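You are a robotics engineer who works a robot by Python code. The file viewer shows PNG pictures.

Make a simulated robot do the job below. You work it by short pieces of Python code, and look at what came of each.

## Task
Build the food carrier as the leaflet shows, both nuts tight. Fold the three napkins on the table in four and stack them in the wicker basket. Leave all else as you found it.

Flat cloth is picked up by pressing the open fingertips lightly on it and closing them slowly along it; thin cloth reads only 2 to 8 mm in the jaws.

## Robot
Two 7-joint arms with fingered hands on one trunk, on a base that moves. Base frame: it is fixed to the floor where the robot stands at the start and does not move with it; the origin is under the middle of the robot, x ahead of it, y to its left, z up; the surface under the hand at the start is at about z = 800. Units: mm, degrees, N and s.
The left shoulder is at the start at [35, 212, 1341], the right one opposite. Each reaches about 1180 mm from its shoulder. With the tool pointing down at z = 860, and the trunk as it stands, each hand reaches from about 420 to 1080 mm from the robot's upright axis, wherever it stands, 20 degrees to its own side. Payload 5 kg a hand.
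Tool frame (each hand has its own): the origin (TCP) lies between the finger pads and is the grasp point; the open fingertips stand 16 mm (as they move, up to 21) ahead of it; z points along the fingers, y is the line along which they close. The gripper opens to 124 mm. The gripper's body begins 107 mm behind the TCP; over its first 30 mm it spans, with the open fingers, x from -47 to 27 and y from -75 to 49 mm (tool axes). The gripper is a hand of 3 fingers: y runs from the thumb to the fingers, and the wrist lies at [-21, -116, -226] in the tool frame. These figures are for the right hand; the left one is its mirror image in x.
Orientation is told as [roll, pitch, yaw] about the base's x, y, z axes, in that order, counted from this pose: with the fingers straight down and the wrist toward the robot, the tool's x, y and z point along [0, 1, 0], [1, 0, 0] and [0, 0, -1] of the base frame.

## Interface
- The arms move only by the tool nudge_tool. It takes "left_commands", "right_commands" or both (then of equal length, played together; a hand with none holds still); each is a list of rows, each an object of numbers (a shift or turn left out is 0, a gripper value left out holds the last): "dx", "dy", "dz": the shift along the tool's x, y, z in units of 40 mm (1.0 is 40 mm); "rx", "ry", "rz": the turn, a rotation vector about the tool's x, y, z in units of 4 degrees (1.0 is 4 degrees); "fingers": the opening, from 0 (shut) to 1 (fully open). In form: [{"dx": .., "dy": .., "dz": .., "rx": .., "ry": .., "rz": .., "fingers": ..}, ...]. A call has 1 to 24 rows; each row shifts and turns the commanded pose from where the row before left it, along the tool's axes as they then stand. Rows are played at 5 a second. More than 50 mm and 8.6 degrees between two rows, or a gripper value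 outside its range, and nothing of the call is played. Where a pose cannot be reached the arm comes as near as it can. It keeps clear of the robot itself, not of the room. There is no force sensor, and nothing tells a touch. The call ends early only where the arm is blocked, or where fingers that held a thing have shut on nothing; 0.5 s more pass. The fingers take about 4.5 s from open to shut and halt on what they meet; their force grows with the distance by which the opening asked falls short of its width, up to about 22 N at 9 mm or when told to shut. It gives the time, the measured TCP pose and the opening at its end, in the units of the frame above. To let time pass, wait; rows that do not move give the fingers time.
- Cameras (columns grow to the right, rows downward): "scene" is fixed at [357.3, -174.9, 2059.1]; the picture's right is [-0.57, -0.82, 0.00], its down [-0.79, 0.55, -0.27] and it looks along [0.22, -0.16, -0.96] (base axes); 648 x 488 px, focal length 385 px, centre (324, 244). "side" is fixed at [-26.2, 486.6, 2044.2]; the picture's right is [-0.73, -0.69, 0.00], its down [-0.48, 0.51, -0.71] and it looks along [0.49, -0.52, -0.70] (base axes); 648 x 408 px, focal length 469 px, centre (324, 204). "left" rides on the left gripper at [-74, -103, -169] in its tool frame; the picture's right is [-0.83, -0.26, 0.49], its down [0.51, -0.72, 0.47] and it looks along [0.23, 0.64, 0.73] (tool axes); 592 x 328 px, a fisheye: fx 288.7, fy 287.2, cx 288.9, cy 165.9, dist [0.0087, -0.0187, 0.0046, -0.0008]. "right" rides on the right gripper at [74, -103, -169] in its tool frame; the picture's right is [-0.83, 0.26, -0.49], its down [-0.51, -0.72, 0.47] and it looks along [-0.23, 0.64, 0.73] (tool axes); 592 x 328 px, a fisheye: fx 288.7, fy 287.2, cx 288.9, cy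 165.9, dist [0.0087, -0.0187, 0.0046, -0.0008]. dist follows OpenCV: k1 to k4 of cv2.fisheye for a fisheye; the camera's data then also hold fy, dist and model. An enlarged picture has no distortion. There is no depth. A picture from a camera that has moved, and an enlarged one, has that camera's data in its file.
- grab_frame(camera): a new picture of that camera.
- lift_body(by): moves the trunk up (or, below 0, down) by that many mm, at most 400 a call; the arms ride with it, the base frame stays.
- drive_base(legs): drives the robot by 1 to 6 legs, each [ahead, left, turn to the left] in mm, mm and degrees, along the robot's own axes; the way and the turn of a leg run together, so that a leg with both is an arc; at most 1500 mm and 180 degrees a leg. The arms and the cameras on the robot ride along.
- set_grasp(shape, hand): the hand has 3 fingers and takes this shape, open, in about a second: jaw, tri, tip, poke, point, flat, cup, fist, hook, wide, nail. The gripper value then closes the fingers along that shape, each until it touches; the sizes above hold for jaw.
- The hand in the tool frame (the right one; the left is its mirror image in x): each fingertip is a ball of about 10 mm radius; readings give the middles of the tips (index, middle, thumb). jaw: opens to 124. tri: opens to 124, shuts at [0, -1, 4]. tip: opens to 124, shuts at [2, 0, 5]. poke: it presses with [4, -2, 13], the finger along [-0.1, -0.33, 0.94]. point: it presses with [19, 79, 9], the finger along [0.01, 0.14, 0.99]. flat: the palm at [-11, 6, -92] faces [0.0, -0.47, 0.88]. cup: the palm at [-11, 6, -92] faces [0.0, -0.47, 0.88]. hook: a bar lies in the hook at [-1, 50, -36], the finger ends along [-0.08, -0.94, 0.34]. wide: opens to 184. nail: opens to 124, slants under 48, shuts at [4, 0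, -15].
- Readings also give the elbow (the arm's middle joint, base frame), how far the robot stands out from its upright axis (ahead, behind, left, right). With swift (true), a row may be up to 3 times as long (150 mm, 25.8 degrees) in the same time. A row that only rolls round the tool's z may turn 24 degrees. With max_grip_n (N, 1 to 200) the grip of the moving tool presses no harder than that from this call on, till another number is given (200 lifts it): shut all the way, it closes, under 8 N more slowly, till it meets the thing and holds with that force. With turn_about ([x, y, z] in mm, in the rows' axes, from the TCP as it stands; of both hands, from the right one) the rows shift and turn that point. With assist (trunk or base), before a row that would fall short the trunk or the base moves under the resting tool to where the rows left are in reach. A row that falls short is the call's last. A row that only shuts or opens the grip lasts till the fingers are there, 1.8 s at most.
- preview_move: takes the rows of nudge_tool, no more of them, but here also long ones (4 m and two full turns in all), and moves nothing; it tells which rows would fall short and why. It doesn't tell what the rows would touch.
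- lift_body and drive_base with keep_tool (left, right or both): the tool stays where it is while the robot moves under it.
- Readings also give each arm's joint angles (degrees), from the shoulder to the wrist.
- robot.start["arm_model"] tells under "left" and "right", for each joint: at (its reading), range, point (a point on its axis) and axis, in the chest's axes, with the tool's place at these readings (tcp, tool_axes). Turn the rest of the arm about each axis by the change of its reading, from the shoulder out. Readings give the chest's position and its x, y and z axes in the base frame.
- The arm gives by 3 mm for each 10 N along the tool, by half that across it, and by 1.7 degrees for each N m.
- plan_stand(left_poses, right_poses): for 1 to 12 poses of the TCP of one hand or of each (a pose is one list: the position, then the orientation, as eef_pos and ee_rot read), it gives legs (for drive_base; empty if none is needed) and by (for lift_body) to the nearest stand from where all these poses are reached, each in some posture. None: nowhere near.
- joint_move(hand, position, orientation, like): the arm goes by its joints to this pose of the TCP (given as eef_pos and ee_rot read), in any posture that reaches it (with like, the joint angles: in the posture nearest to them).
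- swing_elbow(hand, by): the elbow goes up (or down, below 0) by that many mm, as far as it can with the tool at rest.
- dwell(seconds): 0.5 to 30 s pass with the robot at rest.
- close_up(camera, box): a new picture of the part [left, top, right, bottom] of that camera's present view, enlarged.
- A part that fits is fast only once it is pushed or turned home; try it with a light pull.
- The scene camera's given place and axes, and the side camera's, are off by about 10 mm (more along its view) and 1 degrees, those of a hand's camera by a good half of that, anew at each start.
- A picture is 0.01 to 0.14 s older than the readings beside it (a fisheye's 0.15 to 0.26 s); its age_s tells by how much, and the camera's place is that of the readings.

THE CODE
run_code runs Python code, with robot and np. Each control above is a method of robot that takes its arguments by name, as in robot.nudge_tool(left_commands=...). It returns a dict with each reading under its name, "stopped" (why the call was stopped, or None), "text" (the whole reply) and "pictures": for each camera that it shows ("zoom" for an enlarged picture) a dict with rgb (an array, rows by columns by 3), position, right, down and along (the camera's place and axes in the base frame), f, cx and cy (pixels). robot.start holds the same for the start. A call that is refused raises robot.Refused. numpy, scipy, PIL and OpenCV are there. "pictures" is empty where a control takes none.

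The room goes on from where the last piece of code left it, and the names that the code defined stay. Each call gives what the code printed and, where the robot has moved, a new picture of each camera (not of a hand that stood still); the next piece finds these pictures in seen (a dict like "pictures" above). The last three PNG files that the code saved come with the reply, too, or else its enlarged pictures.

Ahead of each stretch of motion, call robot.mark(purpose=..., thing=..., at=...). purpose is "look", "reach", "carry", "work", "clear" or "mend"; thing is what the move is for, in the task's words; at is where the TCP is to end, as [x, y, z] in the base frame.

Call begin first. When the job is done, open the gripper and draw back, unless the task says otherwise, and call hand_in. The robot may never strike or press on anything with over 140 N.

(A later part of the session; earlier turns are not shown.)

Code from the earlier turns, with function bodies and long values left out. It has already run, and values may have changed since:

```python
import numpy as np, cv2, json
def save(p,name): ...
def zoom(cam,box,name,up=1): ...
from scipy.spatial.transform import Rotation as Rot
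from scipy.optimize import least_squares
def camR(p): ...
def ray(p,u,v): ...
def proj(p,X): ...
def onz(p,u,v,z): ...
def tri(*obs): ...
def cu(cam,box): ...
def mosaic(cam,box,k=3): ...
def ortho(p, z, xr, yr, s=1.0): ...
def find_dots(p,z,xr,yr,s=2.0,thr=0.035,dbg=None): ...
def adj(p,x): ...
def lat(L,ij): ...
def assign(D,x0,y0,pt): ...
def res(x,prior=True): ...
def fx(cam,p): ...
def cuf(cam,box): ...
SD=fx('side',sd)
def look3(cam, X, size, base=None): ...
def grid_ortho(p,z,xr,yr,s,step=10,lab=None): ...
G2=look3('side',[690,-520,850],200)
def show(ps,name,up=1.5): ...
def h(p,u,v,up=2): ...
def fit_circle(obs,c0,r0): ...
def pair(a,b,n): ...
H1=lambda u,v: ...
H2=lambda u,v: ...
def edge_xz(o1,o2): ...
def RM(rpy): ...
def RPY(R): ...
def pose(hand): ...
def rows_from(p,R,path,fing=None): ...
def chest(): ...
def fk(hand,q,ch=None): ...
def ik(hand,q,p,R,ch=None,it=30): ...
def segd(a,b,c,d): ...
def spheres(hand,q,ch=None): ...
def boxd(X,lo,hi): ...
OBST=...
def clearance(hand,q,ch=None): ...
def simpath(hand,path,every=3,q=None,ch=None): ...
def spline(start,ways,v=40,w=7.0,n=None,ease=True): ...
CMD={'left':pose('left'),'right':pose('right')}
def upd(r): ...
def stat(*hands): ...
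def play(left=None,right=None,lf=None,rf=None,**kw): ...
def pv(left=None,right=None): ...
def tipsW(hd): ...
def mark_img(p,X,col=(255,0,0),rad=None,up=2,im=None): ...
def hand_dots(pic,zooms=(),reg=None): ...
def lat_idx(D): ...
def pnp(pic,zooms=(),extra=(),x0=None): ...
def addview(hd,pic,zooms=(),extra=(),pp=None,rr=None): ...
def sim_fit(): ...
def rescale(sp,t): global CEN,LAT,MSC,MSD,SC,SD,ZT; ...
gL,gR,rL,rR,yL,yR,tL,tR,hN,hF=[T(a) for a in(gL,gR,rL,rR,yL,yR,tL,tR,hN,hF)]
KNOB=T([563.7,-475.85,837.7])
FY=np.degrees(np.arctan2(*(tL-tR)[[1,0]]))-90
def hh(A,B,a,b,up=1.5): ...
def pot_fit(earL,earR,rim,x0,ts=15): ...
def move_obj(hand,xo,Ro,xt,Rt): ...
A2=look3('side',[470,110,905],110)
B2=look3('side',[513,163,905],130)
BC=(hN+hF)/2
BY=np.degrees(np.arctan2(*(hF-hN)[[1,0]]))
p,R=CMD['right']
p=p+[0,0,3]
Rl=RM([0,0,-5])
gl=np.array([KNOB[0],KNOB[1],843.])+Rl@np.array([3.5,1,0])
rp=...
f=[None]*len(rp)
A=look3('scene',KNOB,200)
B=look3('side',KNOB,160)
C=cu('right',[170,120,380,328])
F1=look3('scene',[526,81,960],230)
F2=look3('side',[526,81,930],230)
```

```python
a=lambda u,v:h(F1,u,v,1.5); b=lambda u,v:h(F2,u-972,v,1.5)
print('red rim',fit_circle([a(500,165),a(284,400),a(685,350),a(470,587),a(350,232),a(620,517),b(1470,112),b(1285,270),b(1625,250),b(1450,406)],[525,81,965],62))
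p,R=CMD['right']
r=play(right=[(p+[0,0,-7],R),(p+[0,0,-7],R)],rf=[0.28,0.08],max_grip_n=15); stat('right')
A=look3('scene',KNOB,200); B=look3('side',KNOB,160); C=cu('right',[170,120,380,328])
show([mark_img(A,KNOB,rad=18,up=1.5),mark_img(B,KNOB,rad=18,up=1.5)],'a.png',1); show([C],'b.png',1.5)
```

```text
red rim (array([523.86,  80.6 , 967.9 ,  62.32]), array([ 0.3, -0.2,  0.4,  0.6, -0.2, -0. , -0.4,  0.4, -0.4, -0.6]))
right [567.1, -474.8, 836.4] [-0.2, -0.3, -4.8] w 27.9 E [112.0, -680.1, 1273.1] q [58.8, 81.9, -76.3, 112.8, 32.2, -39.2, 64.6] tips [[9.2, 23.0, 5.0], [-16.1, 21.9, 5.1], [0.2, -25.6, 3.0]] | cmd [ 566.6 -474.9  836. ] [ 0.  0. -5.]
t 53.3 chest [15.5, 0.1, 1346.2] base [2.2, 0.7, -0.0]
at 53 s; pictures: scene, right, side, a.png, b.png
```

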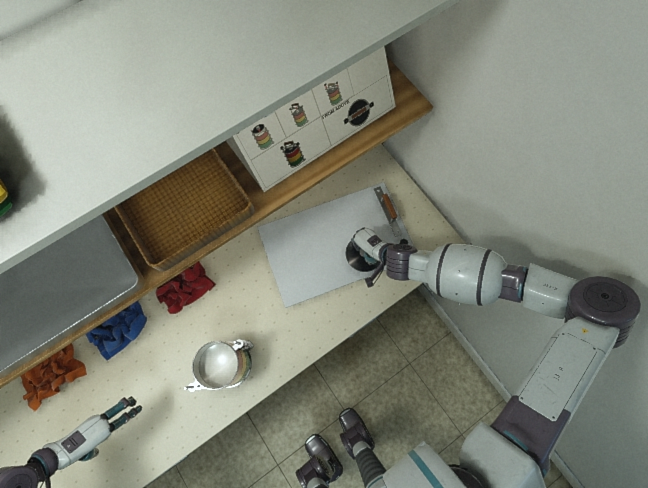

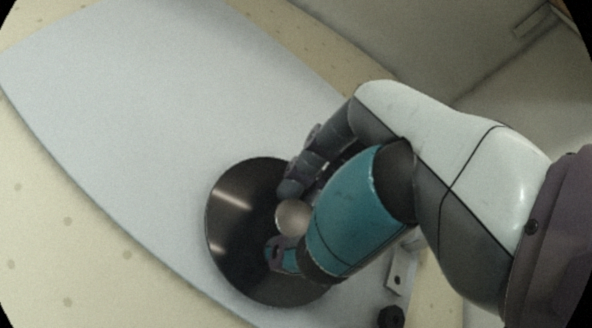

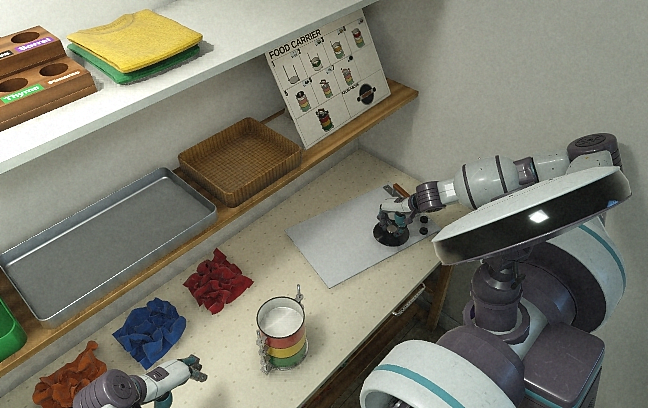

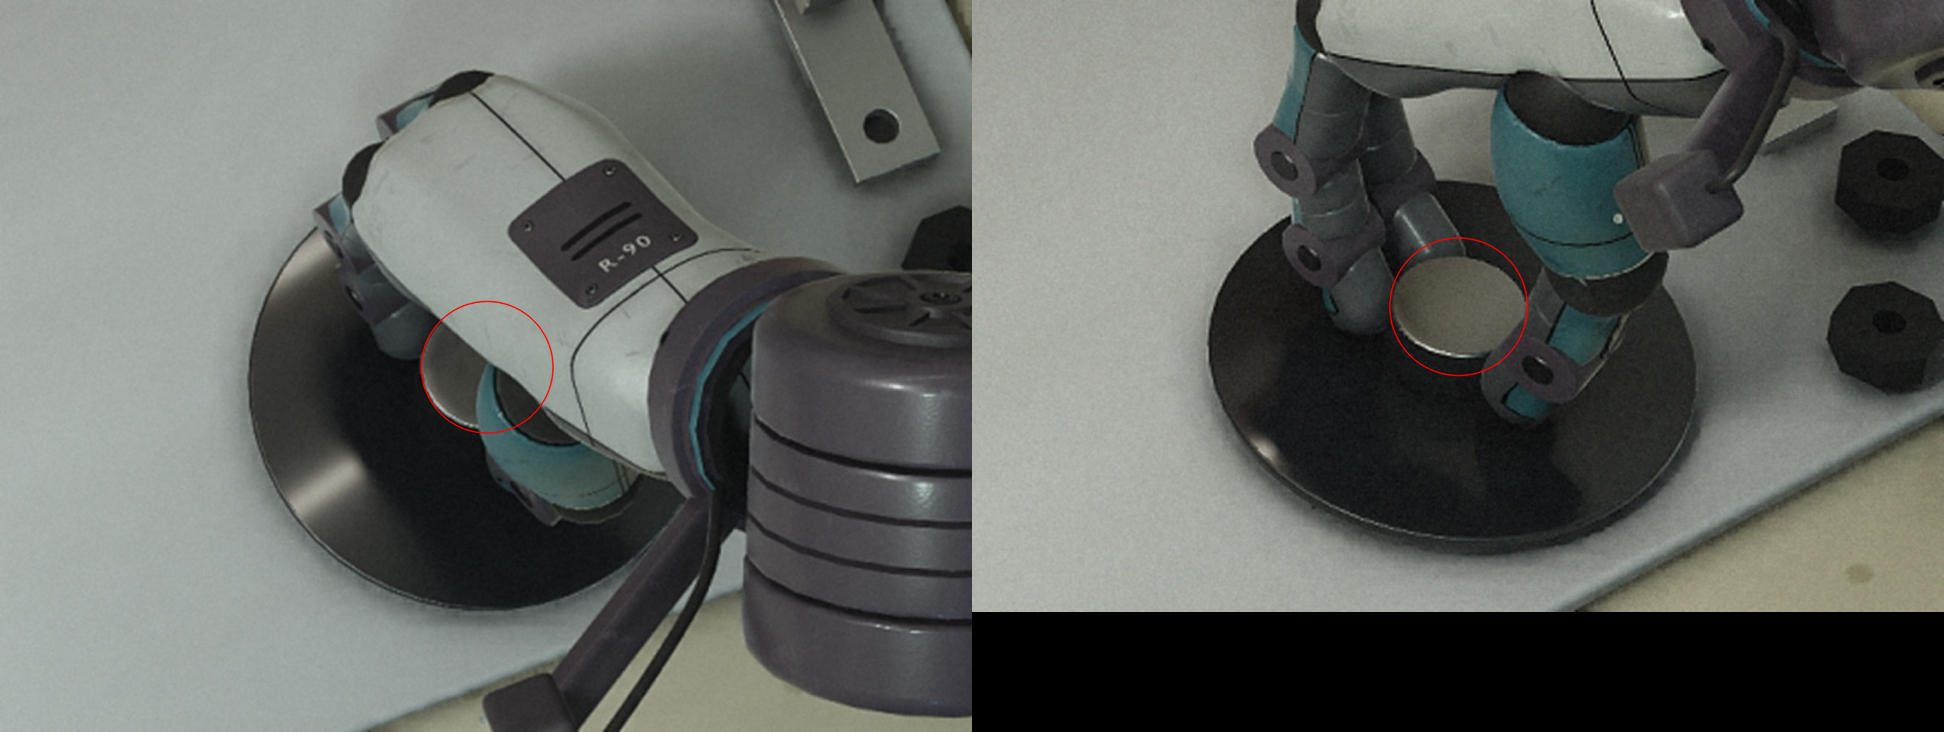

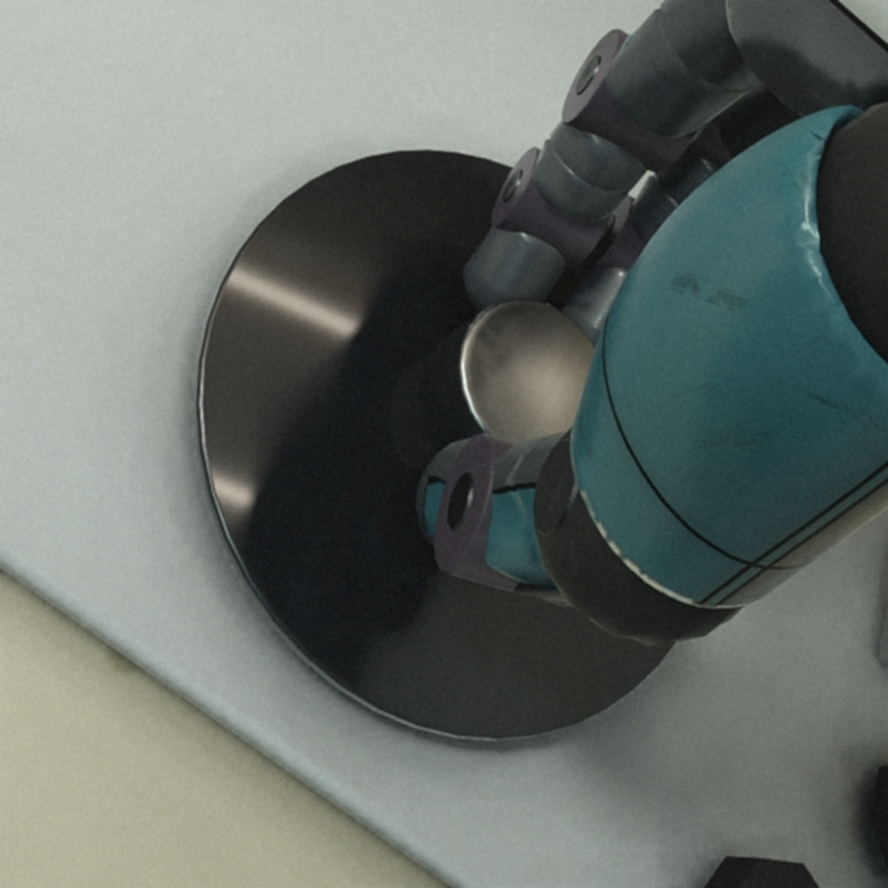

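```python
RIM=np.array([523.9,80.6,967.0]); Rl2=RM([0,0,12]); tgt=np.array([RIM[0],RIM[1],1008.])-Rl2@np.array([-4.2,-1.5,0])
robot.mark(purpose='carry',thing='lid onto the red pot',at=[float(tgt[0]),float(tgt[1]),993])
p,R=CMD['right']
rp=[(p+[0,0,10],R)]+spline((p+[0,0,10],R),[(p+[-2,10,70],R),([545,-220,1040],[0,0,2]),([530,0,1066],[0,0,9]),([tgt[0],tgt[1],1046],Rl2),(tgt+[0,0,3],Rl2)])+[(tgt,Rl2)]
simpath('right',rp,6)
if pv(right=rp):
    r=play(right=rp); stat('right')
    A=look3('scene',[526,81,980],230); B=look3('side',[526,81,970],200); C=cu('right',[160,110,400,328])
    show([A,B],'a.png',1.5); show([C],'b.png',1.5)
```

```text
0 [ 567. -475.  846.] err 0 q [ 59.  82. -76. 113.  34. -40.  64.] E [ 109. -681. 1277.] [(39, 'wallR', 'upper'), (116, 'table', 'hand')]
6 [ 554. -350.  999.] err 0 q [ 70.  81. -69. 131.  45. -61.  61.] E [ 129. -679. 1289.] [(41, 'wallR', 'upper'), (127, 'shelf', 'hand')]
12 [ 538. -126. 1056.] err 0 q [ 78.  54. -69. 138.  42. -89.  72.] E [ 313. -580. 1209.] [(137, 'shelf', 'hand'), (140, 'wallR', 'upper')]
18 [ 524.   85. 1030.] err 0 q [ 80.  26. -77. 129.  35. -99.  78.] E [ 439. -391. 1156.] [(109, 'rodR', 'hand'), (113, 'rodL', 'hand')]
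20 [ 524.   85. 1008.] err 0 q [ 78.  27. -79. 128.  32. -97.  78.] E [ 433. -394. 1145.] [(90, 'rodR', 'hand'), (95, 'rodL', 'hand')]
every row is in reach
right fingertips at the last pose, as now bent (base frame): [[545.0, 98.0, 1003.0], [550.0, 74.0, 1003.0], [500.0, 80.0, 1005.0]]
right [525.0, 84.8, 1007.8] [-0.2, 0.1, 12.1] w 26.5 E [432.0, -392.9, 1142.9] q [77.9, 26.5, -78.7, 127.9, 32.3, -97.5, 77.4] tips [[9.2, 23.0, 5.0], [-16.1, 21.9, 5.1], [1.2, -24.7, 4.2]] | cmd [ 524.5   85.  1008. ] [ 0.  0. 12.]
t 58.0 chest [15.5, 0.4, 1346.6] base [2.2, 0.7, -0.0]
at 58 s; pictures: scene, right, side, a.png, b.png
```

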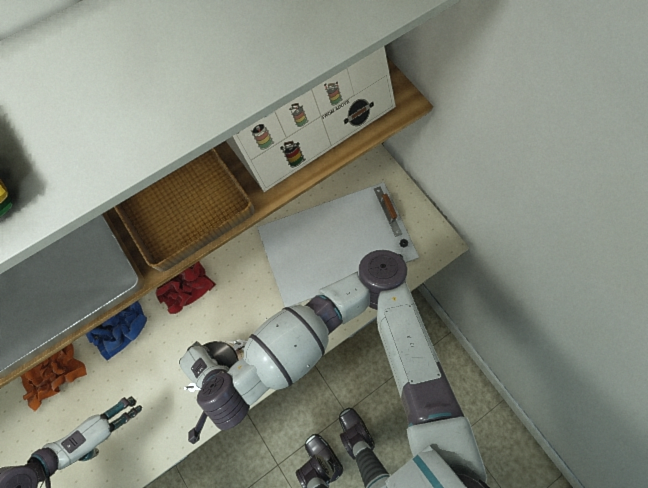

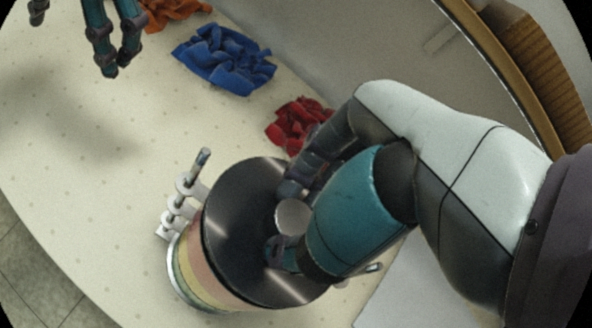

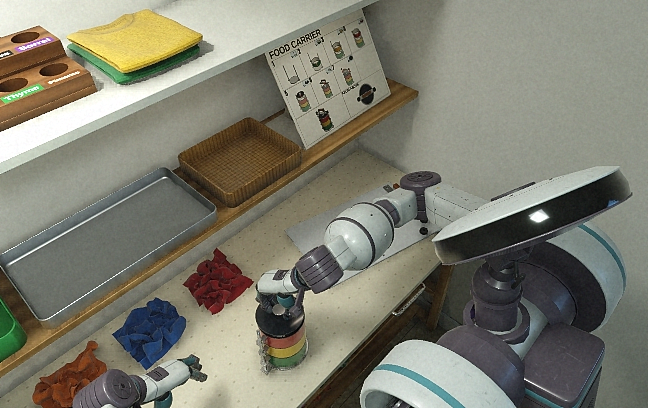

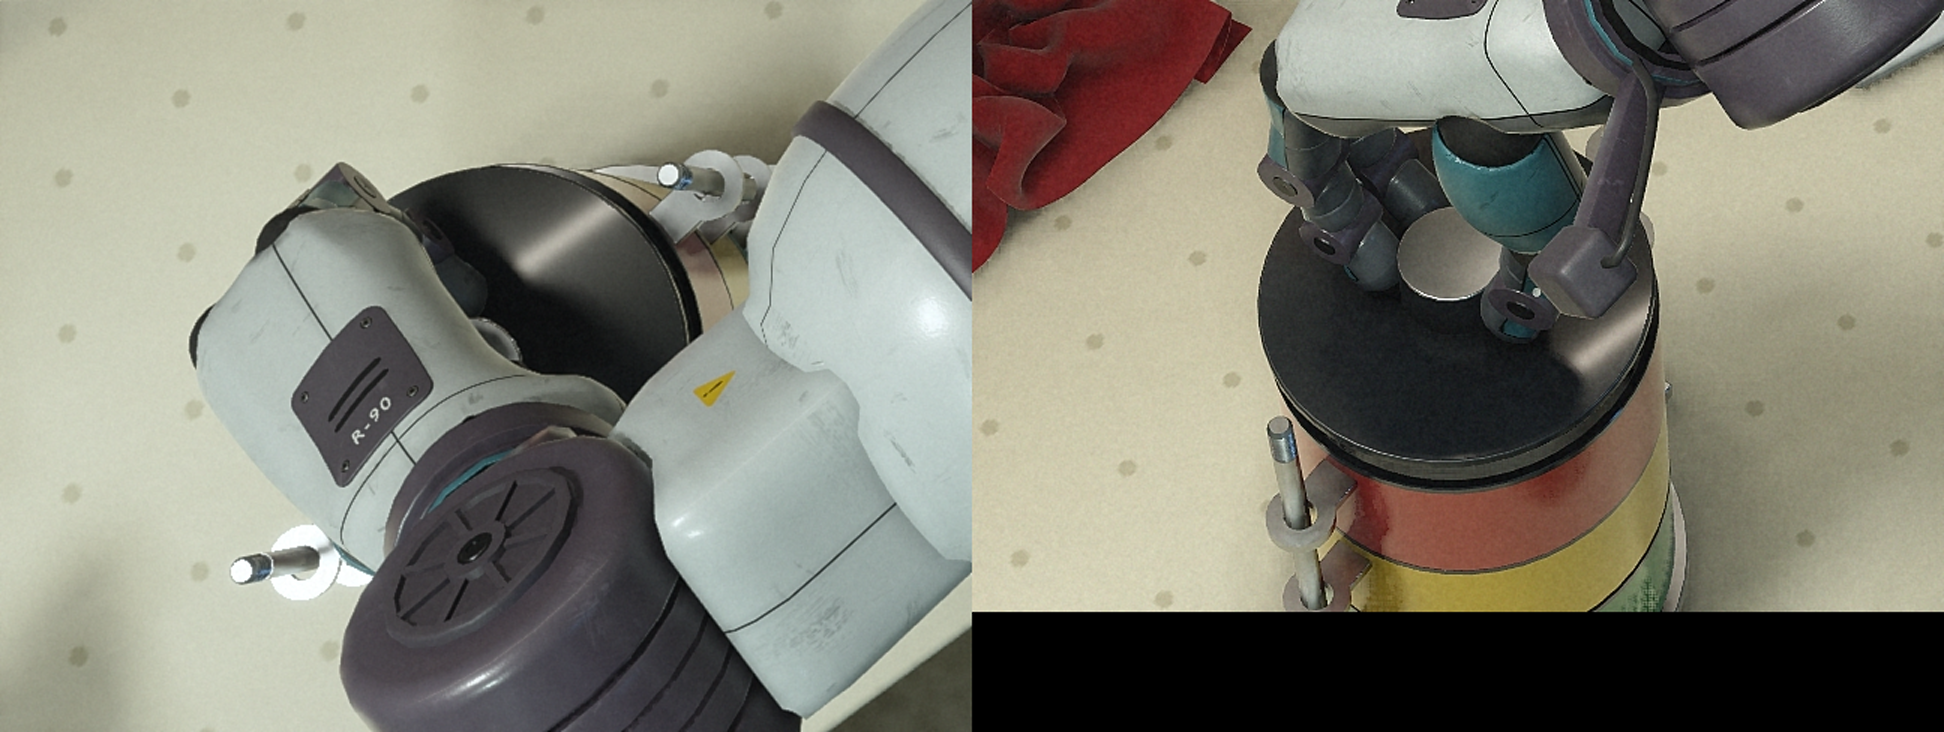

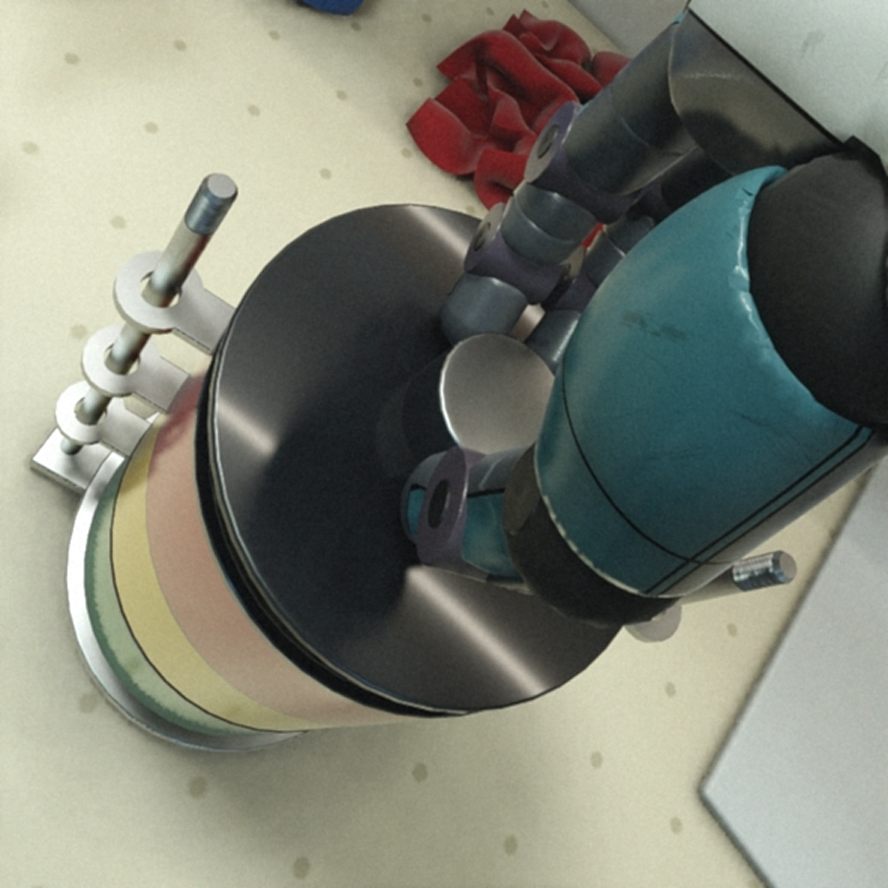

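```python
xx,sg,n,m=pnp(seen['right'],(C,),[(h(C,222,188,1.5),tL),(h(C,785,567,1.5),tR)]); print(xx,m); Ch=adj(C,xx)
def disc_fit(obs,x0,r,ts=5):
    def f(x):
        Rm=Rot.from_euler('xy',x[3:5],degrees=True).as_matrix(); o_=[]
        for p,u,v in obs:
            o,d=ray(p,u,v); o=Rm.T@(o-x[:3]); d=Rm.T@d; X=o-d*o[2]/d[2]; o_.append((np.hypot(X[0],X[1])-r)/0.4)
        return o_+[x[3]/ts,x[4]/ts]
    s=least_squares(f,np.r_[x0,0,0]); print(s.x,np.round(s.fun,1)); return s.x
a=lambda u,v:h(A,u,v,1.5); b=lambda u,v:h(B,u-972,v,1.5); c=lambda u,v:h(Ch,u,v,1.5)
xl=disc_fit([a(490,167),a(400,195),a(688,335),a(640,232),b(1258,300),b(1450,461),b(1651,285),b(1320,418),c(400,205),c(215,420),c(460,709),c(600,652),c(250,288)],[524,81,990],63.9)
```

```text
[-3.36 -1.07  3.1  -1.01  1.07  0.48] 0.7165525040291243
[523.24  82.25 986.98   1.77   1.79] [-0.4 -2.1  2.3 -0.8  1.   1.8 -3.9 -1.5  0.1 -1.4 -0.7  1.2 -0.5  0.4  0.4]
at 58 s; pictures: none, as the robot has not moved
```

```python
Rm=Rot.from_euler('xy',xl[3:5]*0.8,degrees=True).as_matrix()
q,Q=move_obj('right',xl[:3],Rm,np.array([523.9,80.7,982.]),np.eye(3))
r=play(right=[(q,Q),(q+[0,0,-5],Q),(q+[0,0,-9],Q),(q+[0,0,-11],Q)]); stat('right')
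A=look3('scene',[526,81,980],230); B=look3('side',[526,81,970],200); C=cu('right',[160,110,400,328])
show([A,B],'a.png',1.5); show([C],'b.png',1.5)
```

```text
right [524.7, 83.7, 993.0] [-1.6, -1.2, 12.1] w 26.9 E [430.0, -392.1, 1136.9] q [77.1, 26.3, -80.5, 127.7, 29.1, -97.6, 77.4] tips [[7.8, 23.6, 5.2], [-16.1, 21.9, 5.1], [1.2, -24.7, 4.2]] | cmd [524.6  84.  992. ] [-1.7 -1.1 12. ]
t 59.0 chest [15.2, -0.1, 1346.7] base [2.2, 0.7, -0.0]
at 59 s; pictures: scene, right, side, a.png, b.png
```

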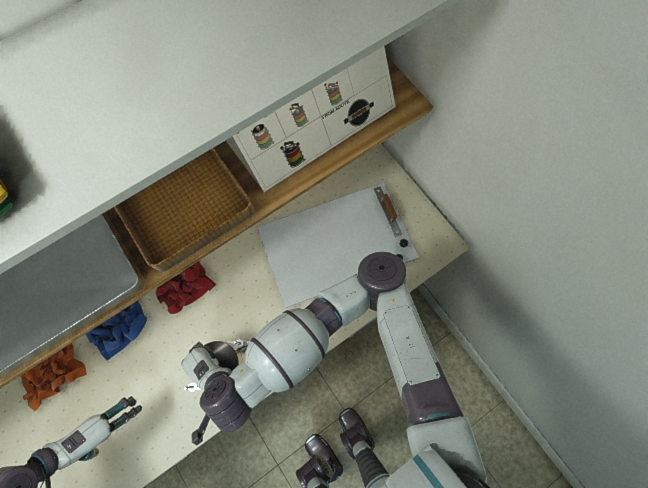

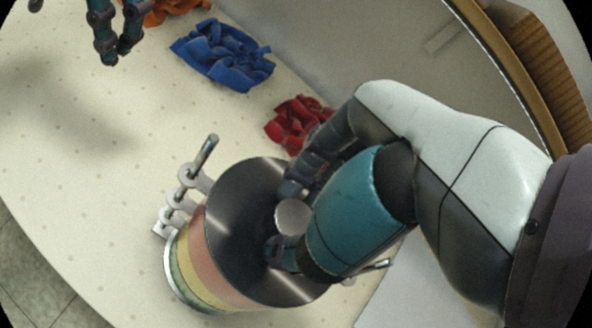

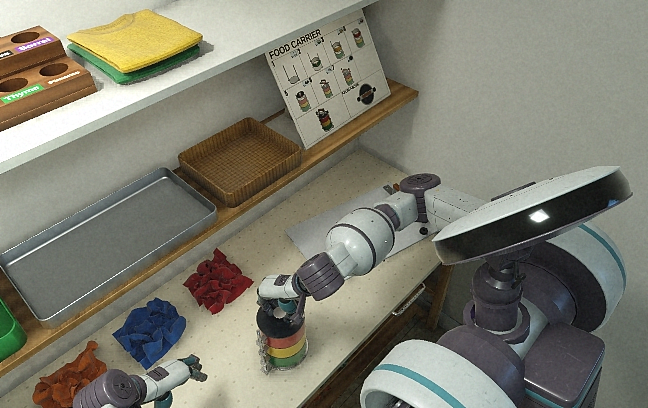

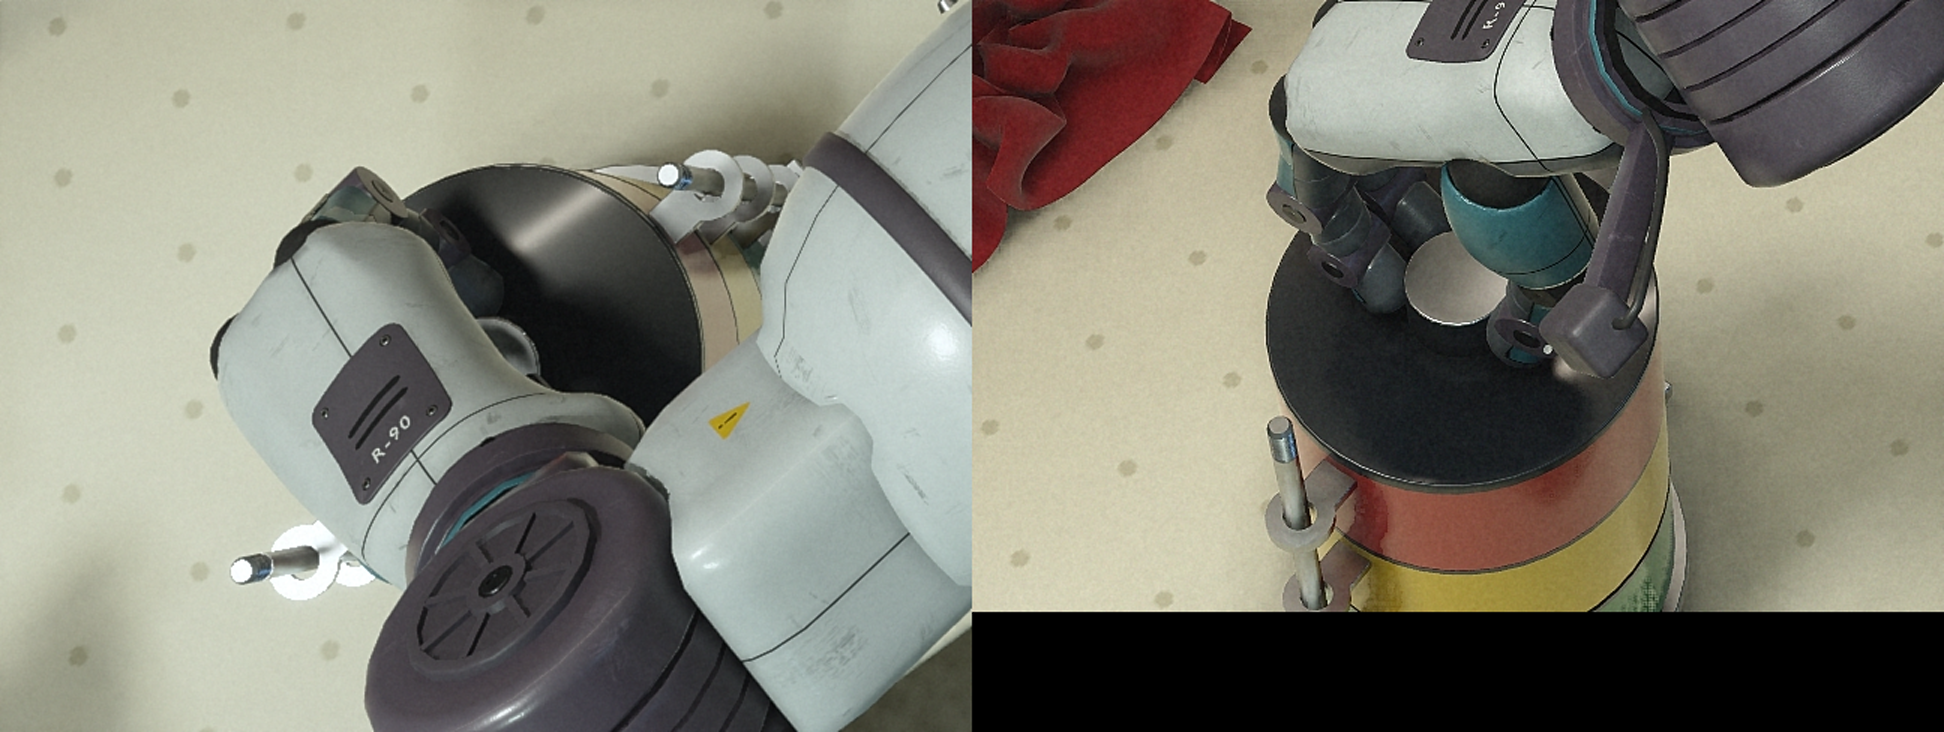

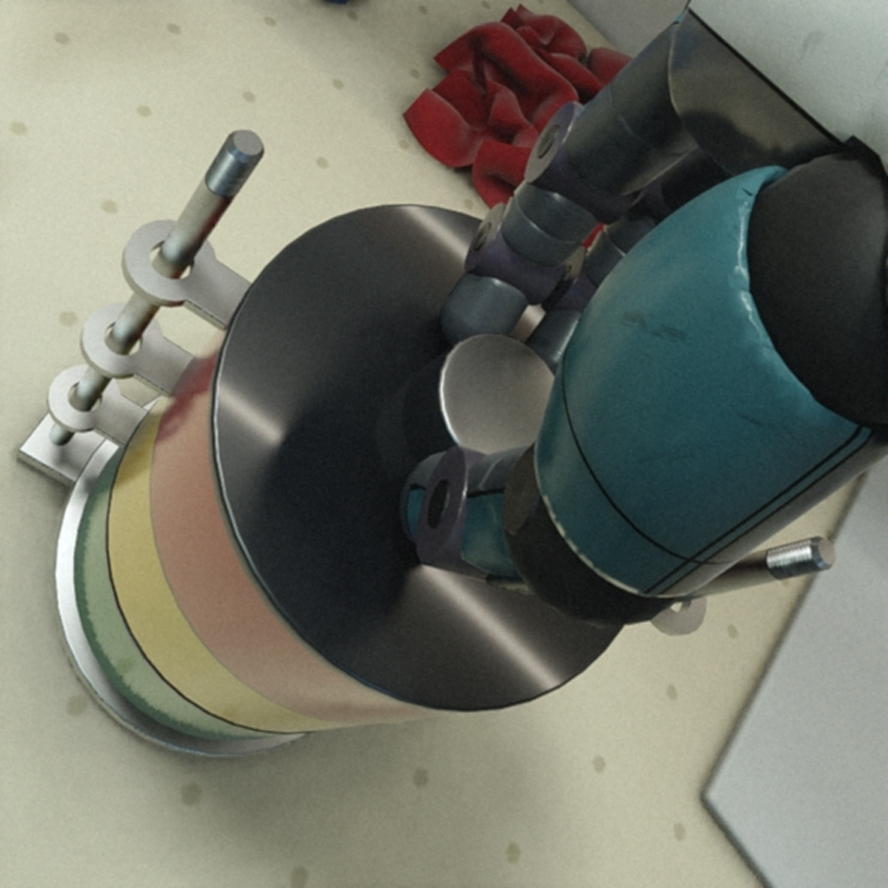

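```python
A=look3('scene',BC+[0,0,25],200); show([A],'a.png',2)
show([G2],'b.png',2)
```

```text
at 59 s; pictures: a.png, b.png
```

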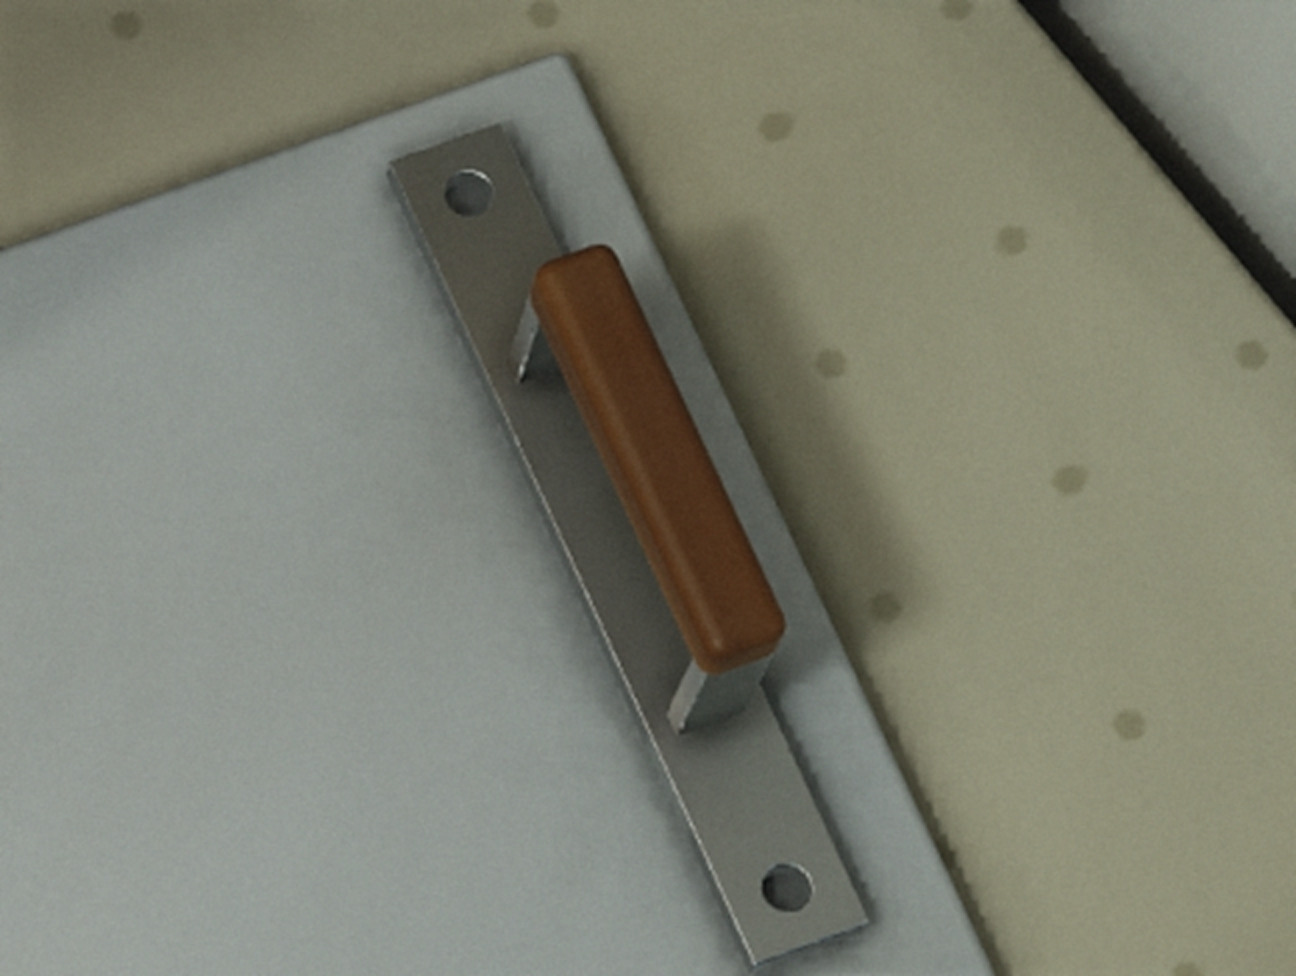

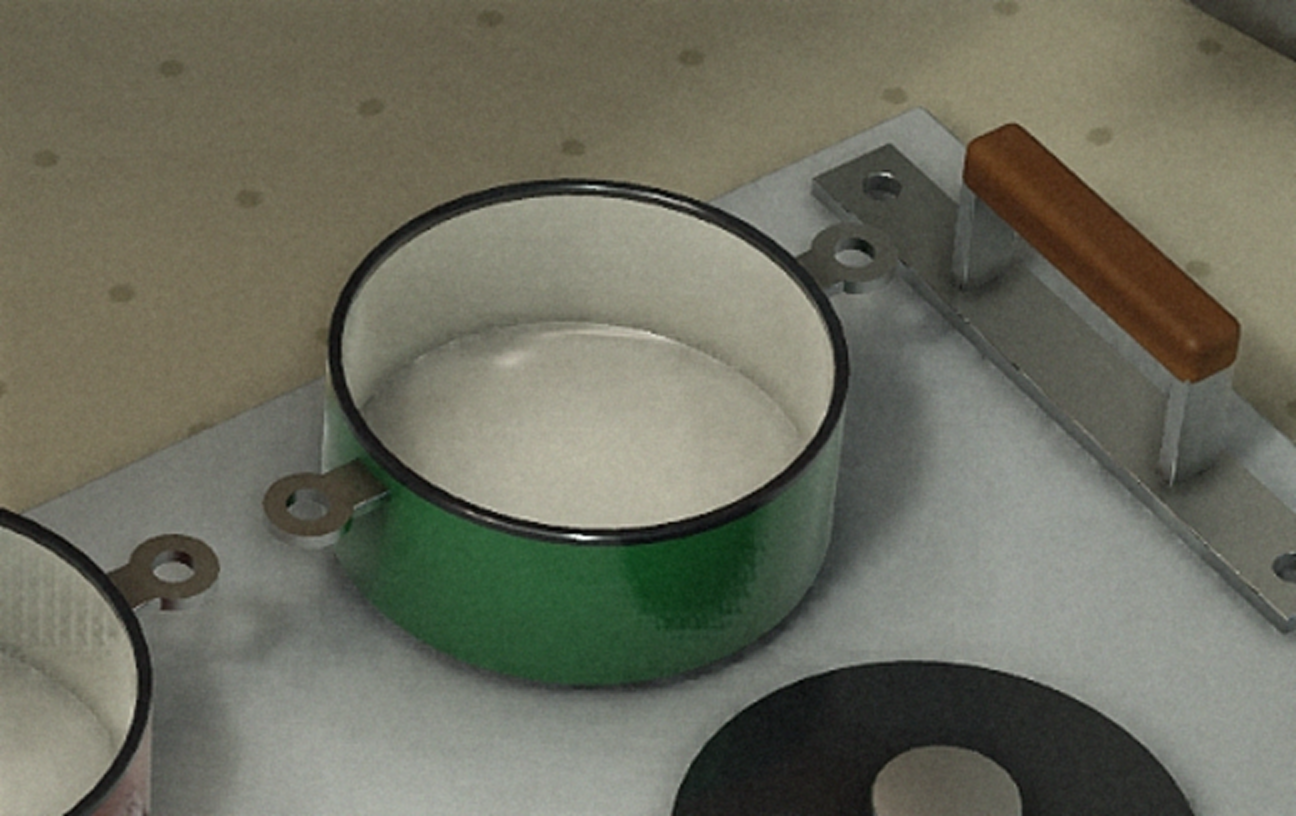

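```python
G2n=dict(G2); G2n['position']=SD['position']
print('far hole',tri(h(A,469,192),h(G2n,882,183)))
zb=tri(h(A,469,192),h(G2n,882,183))[0][2]
hF=onz(*h(A,469,192),zb); hN=onz(*h(A,787,887),zb); BC=(hN+hF)/2; BY=np.degrees(np.arctan2(*(hF-hN)[[1,0]])); print(hN,hF,np.linalg.norm(hF-hN),BC,BY)
RB=Rot.from_euler('z',BY,degrees=True).as_matrix()
for n,a,b in[('top far right',(604,247),(1012,125)),('top far left',(540,268),(968,146)),('top near left',(712,648),(1193,352)),('top near right',(781,620),(1237,322)),('bottom near left',(708,672),(1190,380)),('post foot',(681,732),(1171,484))]:
    X,e=tri(h(A,*a),h(G2n,*b)); print(n,RB.T@(X-BC),X[2],e)
p,R=CMD['right']
Rb=RM([0,0,BY-1.9]); gb=np.array([BC[0],BC[1],856.])+Rb@np.array([1.75,0,0])
rp=spline(CMD['right'],[(p+[0,0,45],R),(p+[4,-50,62],[0,0,8]),([570,-300,1010],[0,0,-5]),(gb+[-8,25,70],Rb),(gb+[0,0,22],Rb),(gb,Rb)])
q=simpath('right',rp,4)
Rb2=RM([0,0,FY+90-1.9])
rp2=spline((gb,Rb),[(gb+[-2,5,50],Rb),([590,-400,1000],[0,0,15]),([540,-100,1085],[0,0,70]),([526,81,1090],Rb2),([526,81,1045],Rb2)])
q=simpath('right',rp2,4,q=q)
```

```text
far hole (array([ 720.44, -656.71,  816.72]), [0.5, 0.5])
[ 560.5  -615.55  816.72] [ 720.92 -656.46  816.72] 165.55425019808658 [ 640.71 -636.    816.72] -14.306411252695911
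top far right [44.68 -7.47 45.75] 862.4778159129372 [0.4, 0.4]
top far left [45.46  6.09 44.55] 861.276045303271 [0.5, 0.5]
top near left [-42.26   5.66  42.92] 859.6410389623672 [1.1, 1.1]
top near right [-42.27  -8.42  45.87] 862.5973927806343 [0.7, 0.7]
bottom near left [-44.22   6.43  35.18] 851.9003209513512 [0.6, 0.6]
post foot [-43.95   5.98  -1.83] 814.8996639064753 [0.3, 0.3]
0 [ 525.   84. 1011.] err 0 q [ 78.  26. -79. 128.  31. -99.  77.] E [ 435. -389. 1145.] [(94, 'rodR', 'hand'), (96, 'rodL', 'hand')]
4 [ 536.  -39. 1051.] err 0 q [ 78.  41. -71. 135.  38. -98.  77.] E [ 381. -500. 1176.] [(115, 'rodR', 'hand'), (139, 'shelf', 'hand')]
8 [ 554. -190. 1030.] err 0 q [ 73.  61. -68. 136.  40. -84.  72.] E [ 262. -615. 1216.] [(105, 'wallR', 'upper'), (122, 'shelf', 'hand')]
12 [ 577. -340. 1003.] err 0 q [ 69.  77. -66. 129.  43. -68.  66.] E [ 157. -670. 1270.] [(50, 'wallR', 'upper'), (106, 'shelf', 'hand')]
16 [ 605. -489.  975.] err 0 q [ 67.  85. -67. 116.  49. -53.  57.] E [ 104. -685. 1304.] [(35, 'wallR', 'upper'), (91, 'shelf', 'hand')]
20 [ 637. -622.  911.] err 0 q [ 64.  83. -70.  98.  54. -41.  48.] E [ 111. -683. 1291.] [(37, 'wallR', 'upper'), (114, 'shelf', 'hand')]
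22 [ 641. -634.  856.] err 0 q [ 61.  80. -71.  92.  52. -36.  49.] E [ 126. -677. 1269.] [(43, 'wallR', 'upper'), (126, 'table', 'hand')]
0 [ 641. -634.  876.] err 0 q [ 62.  81. -71.  94.  53. -38.  48.] E [ 121. -679. 1277.] [(41, 'wallR', 'upper'), (143, 'shelf', 'hand')]
4 [ 615. -525.  966.] err 0 q [ 67.  86. -68. 109.  62. -42.  34.] E [  96. -687. 1310.] [(33, 'wallR', 'upper'), (85, 'shelf', 'hand')]
8 [ 585. -375. 1009.] err 0 q [ 70.  82. -67. 122.  65. -48.  26.] E [ 121. -682. 1298.] [(38, 'wallR', 'upper'), (92, 'shelf', 'hand')]
12 [ 558. -228. 1061.] err 0 q [ 76.  72. -65. 127.  77. -56.   7.] E [ 199. -657. 1268.] [(63, 'wallR', 'upper'), (114, 'shelf', 'hand')]
16 [ 538.  -74. 1086.] err 0 q [ 82.  54. -66. 125.  85. -64.  -7.] E [ 325. -578. 1231.] [(137, 'shelf', 'hand'), (142, 'wallR', 'upper')]
20 [ 526.   78. 1090.] err 0 q [ 85.  34. -70. 116.  89. -69. -17.] E [ 431. -448. 1212.] [(140, 'basket', 'fore'), (141, 'shelf', 'hand')]
22 [ 526.   81. 1045.] err 0 q [ 82.  33. -72. 114.  87. -67. -21.] E [ 425. -445. 1189.] [(119, 'rodL', 'hand'), (120, 'basket', 'fore')]
at 59 s; pictures: none, as the robot has not moved
```

```python
robot.mark(purpose='clear',thing='lid',at=[525,84,1050])
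p,R=CMD['right']
r=play(right=[(p,R)],rf=[0.30])
BY=-14.5; BC=np.array([640.7,-636.5,815.5])
Rb=RM([0,0,BY-1.9]); gb=np.array([BC[0],BC[1],855.])+Rb@np.array([1.75,1,0])
robot.mark(purpose='reach',thing='handle bar of the food carrier',at=[float(a) for a in gb])
rp=spline(CMD['right'],[(p+[0,0,40],R),(p+[4,-50,58],[0,0,8]),([570,-300,1010],[0,0,-5]),(gb+[-8,25,75],Rb),(gb+[0,0,28],Rb)])+[(gb+[0,0,12],Rb),(gb+[0,0,2],Rb),(gb,Rb)]
f=[None]*len(rp); f[6]=0.62
r=play(right=rp,rf=f); stat('right')
A=look3('scene',gb,200); B=look3('side',gb,160); C=cu('right',[170,100,400,328])
show([mark_img(A,tipsW('right'),rad=10,up=1.5),mark_img(B,tipsW('right'),rad=10,up=1.5)],'a.png',1); show([C],'b.png',1.5)
F1=look3('scene',[526,81,980],230); F2=look3('side',[526,81,950],230)
show([mark_img(F1,np.vstack([tL,tR]),rad=6,up=1.5),mark_img(F2,np.vstack([tL,tR]),rad=6,up=1.5)],'c.png',1)
```

```text
right [642.8, -635.3, 855.1] [-0.1, -0.1, -16.2] w 116.3 E [128.0, -676.9, 1269.1] q [62.0, 79.9, -72.2, 92.0, 51.3, -35.7, 49.1] tips [[8.9, 67.0, 4.6], [-15.4, 66.6, 5.7], [0.1, -68.4, 2.9]] | cmd [ 642.2 -635.1  855. ] [  0.    0.  -16.4]
t 66.7 chest [15.8, -0.1, 1346.7] base [2.2, 0.7, -0.0]
at 67 s; pictures: scene, right, side, a.png, b.png, c.png
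```

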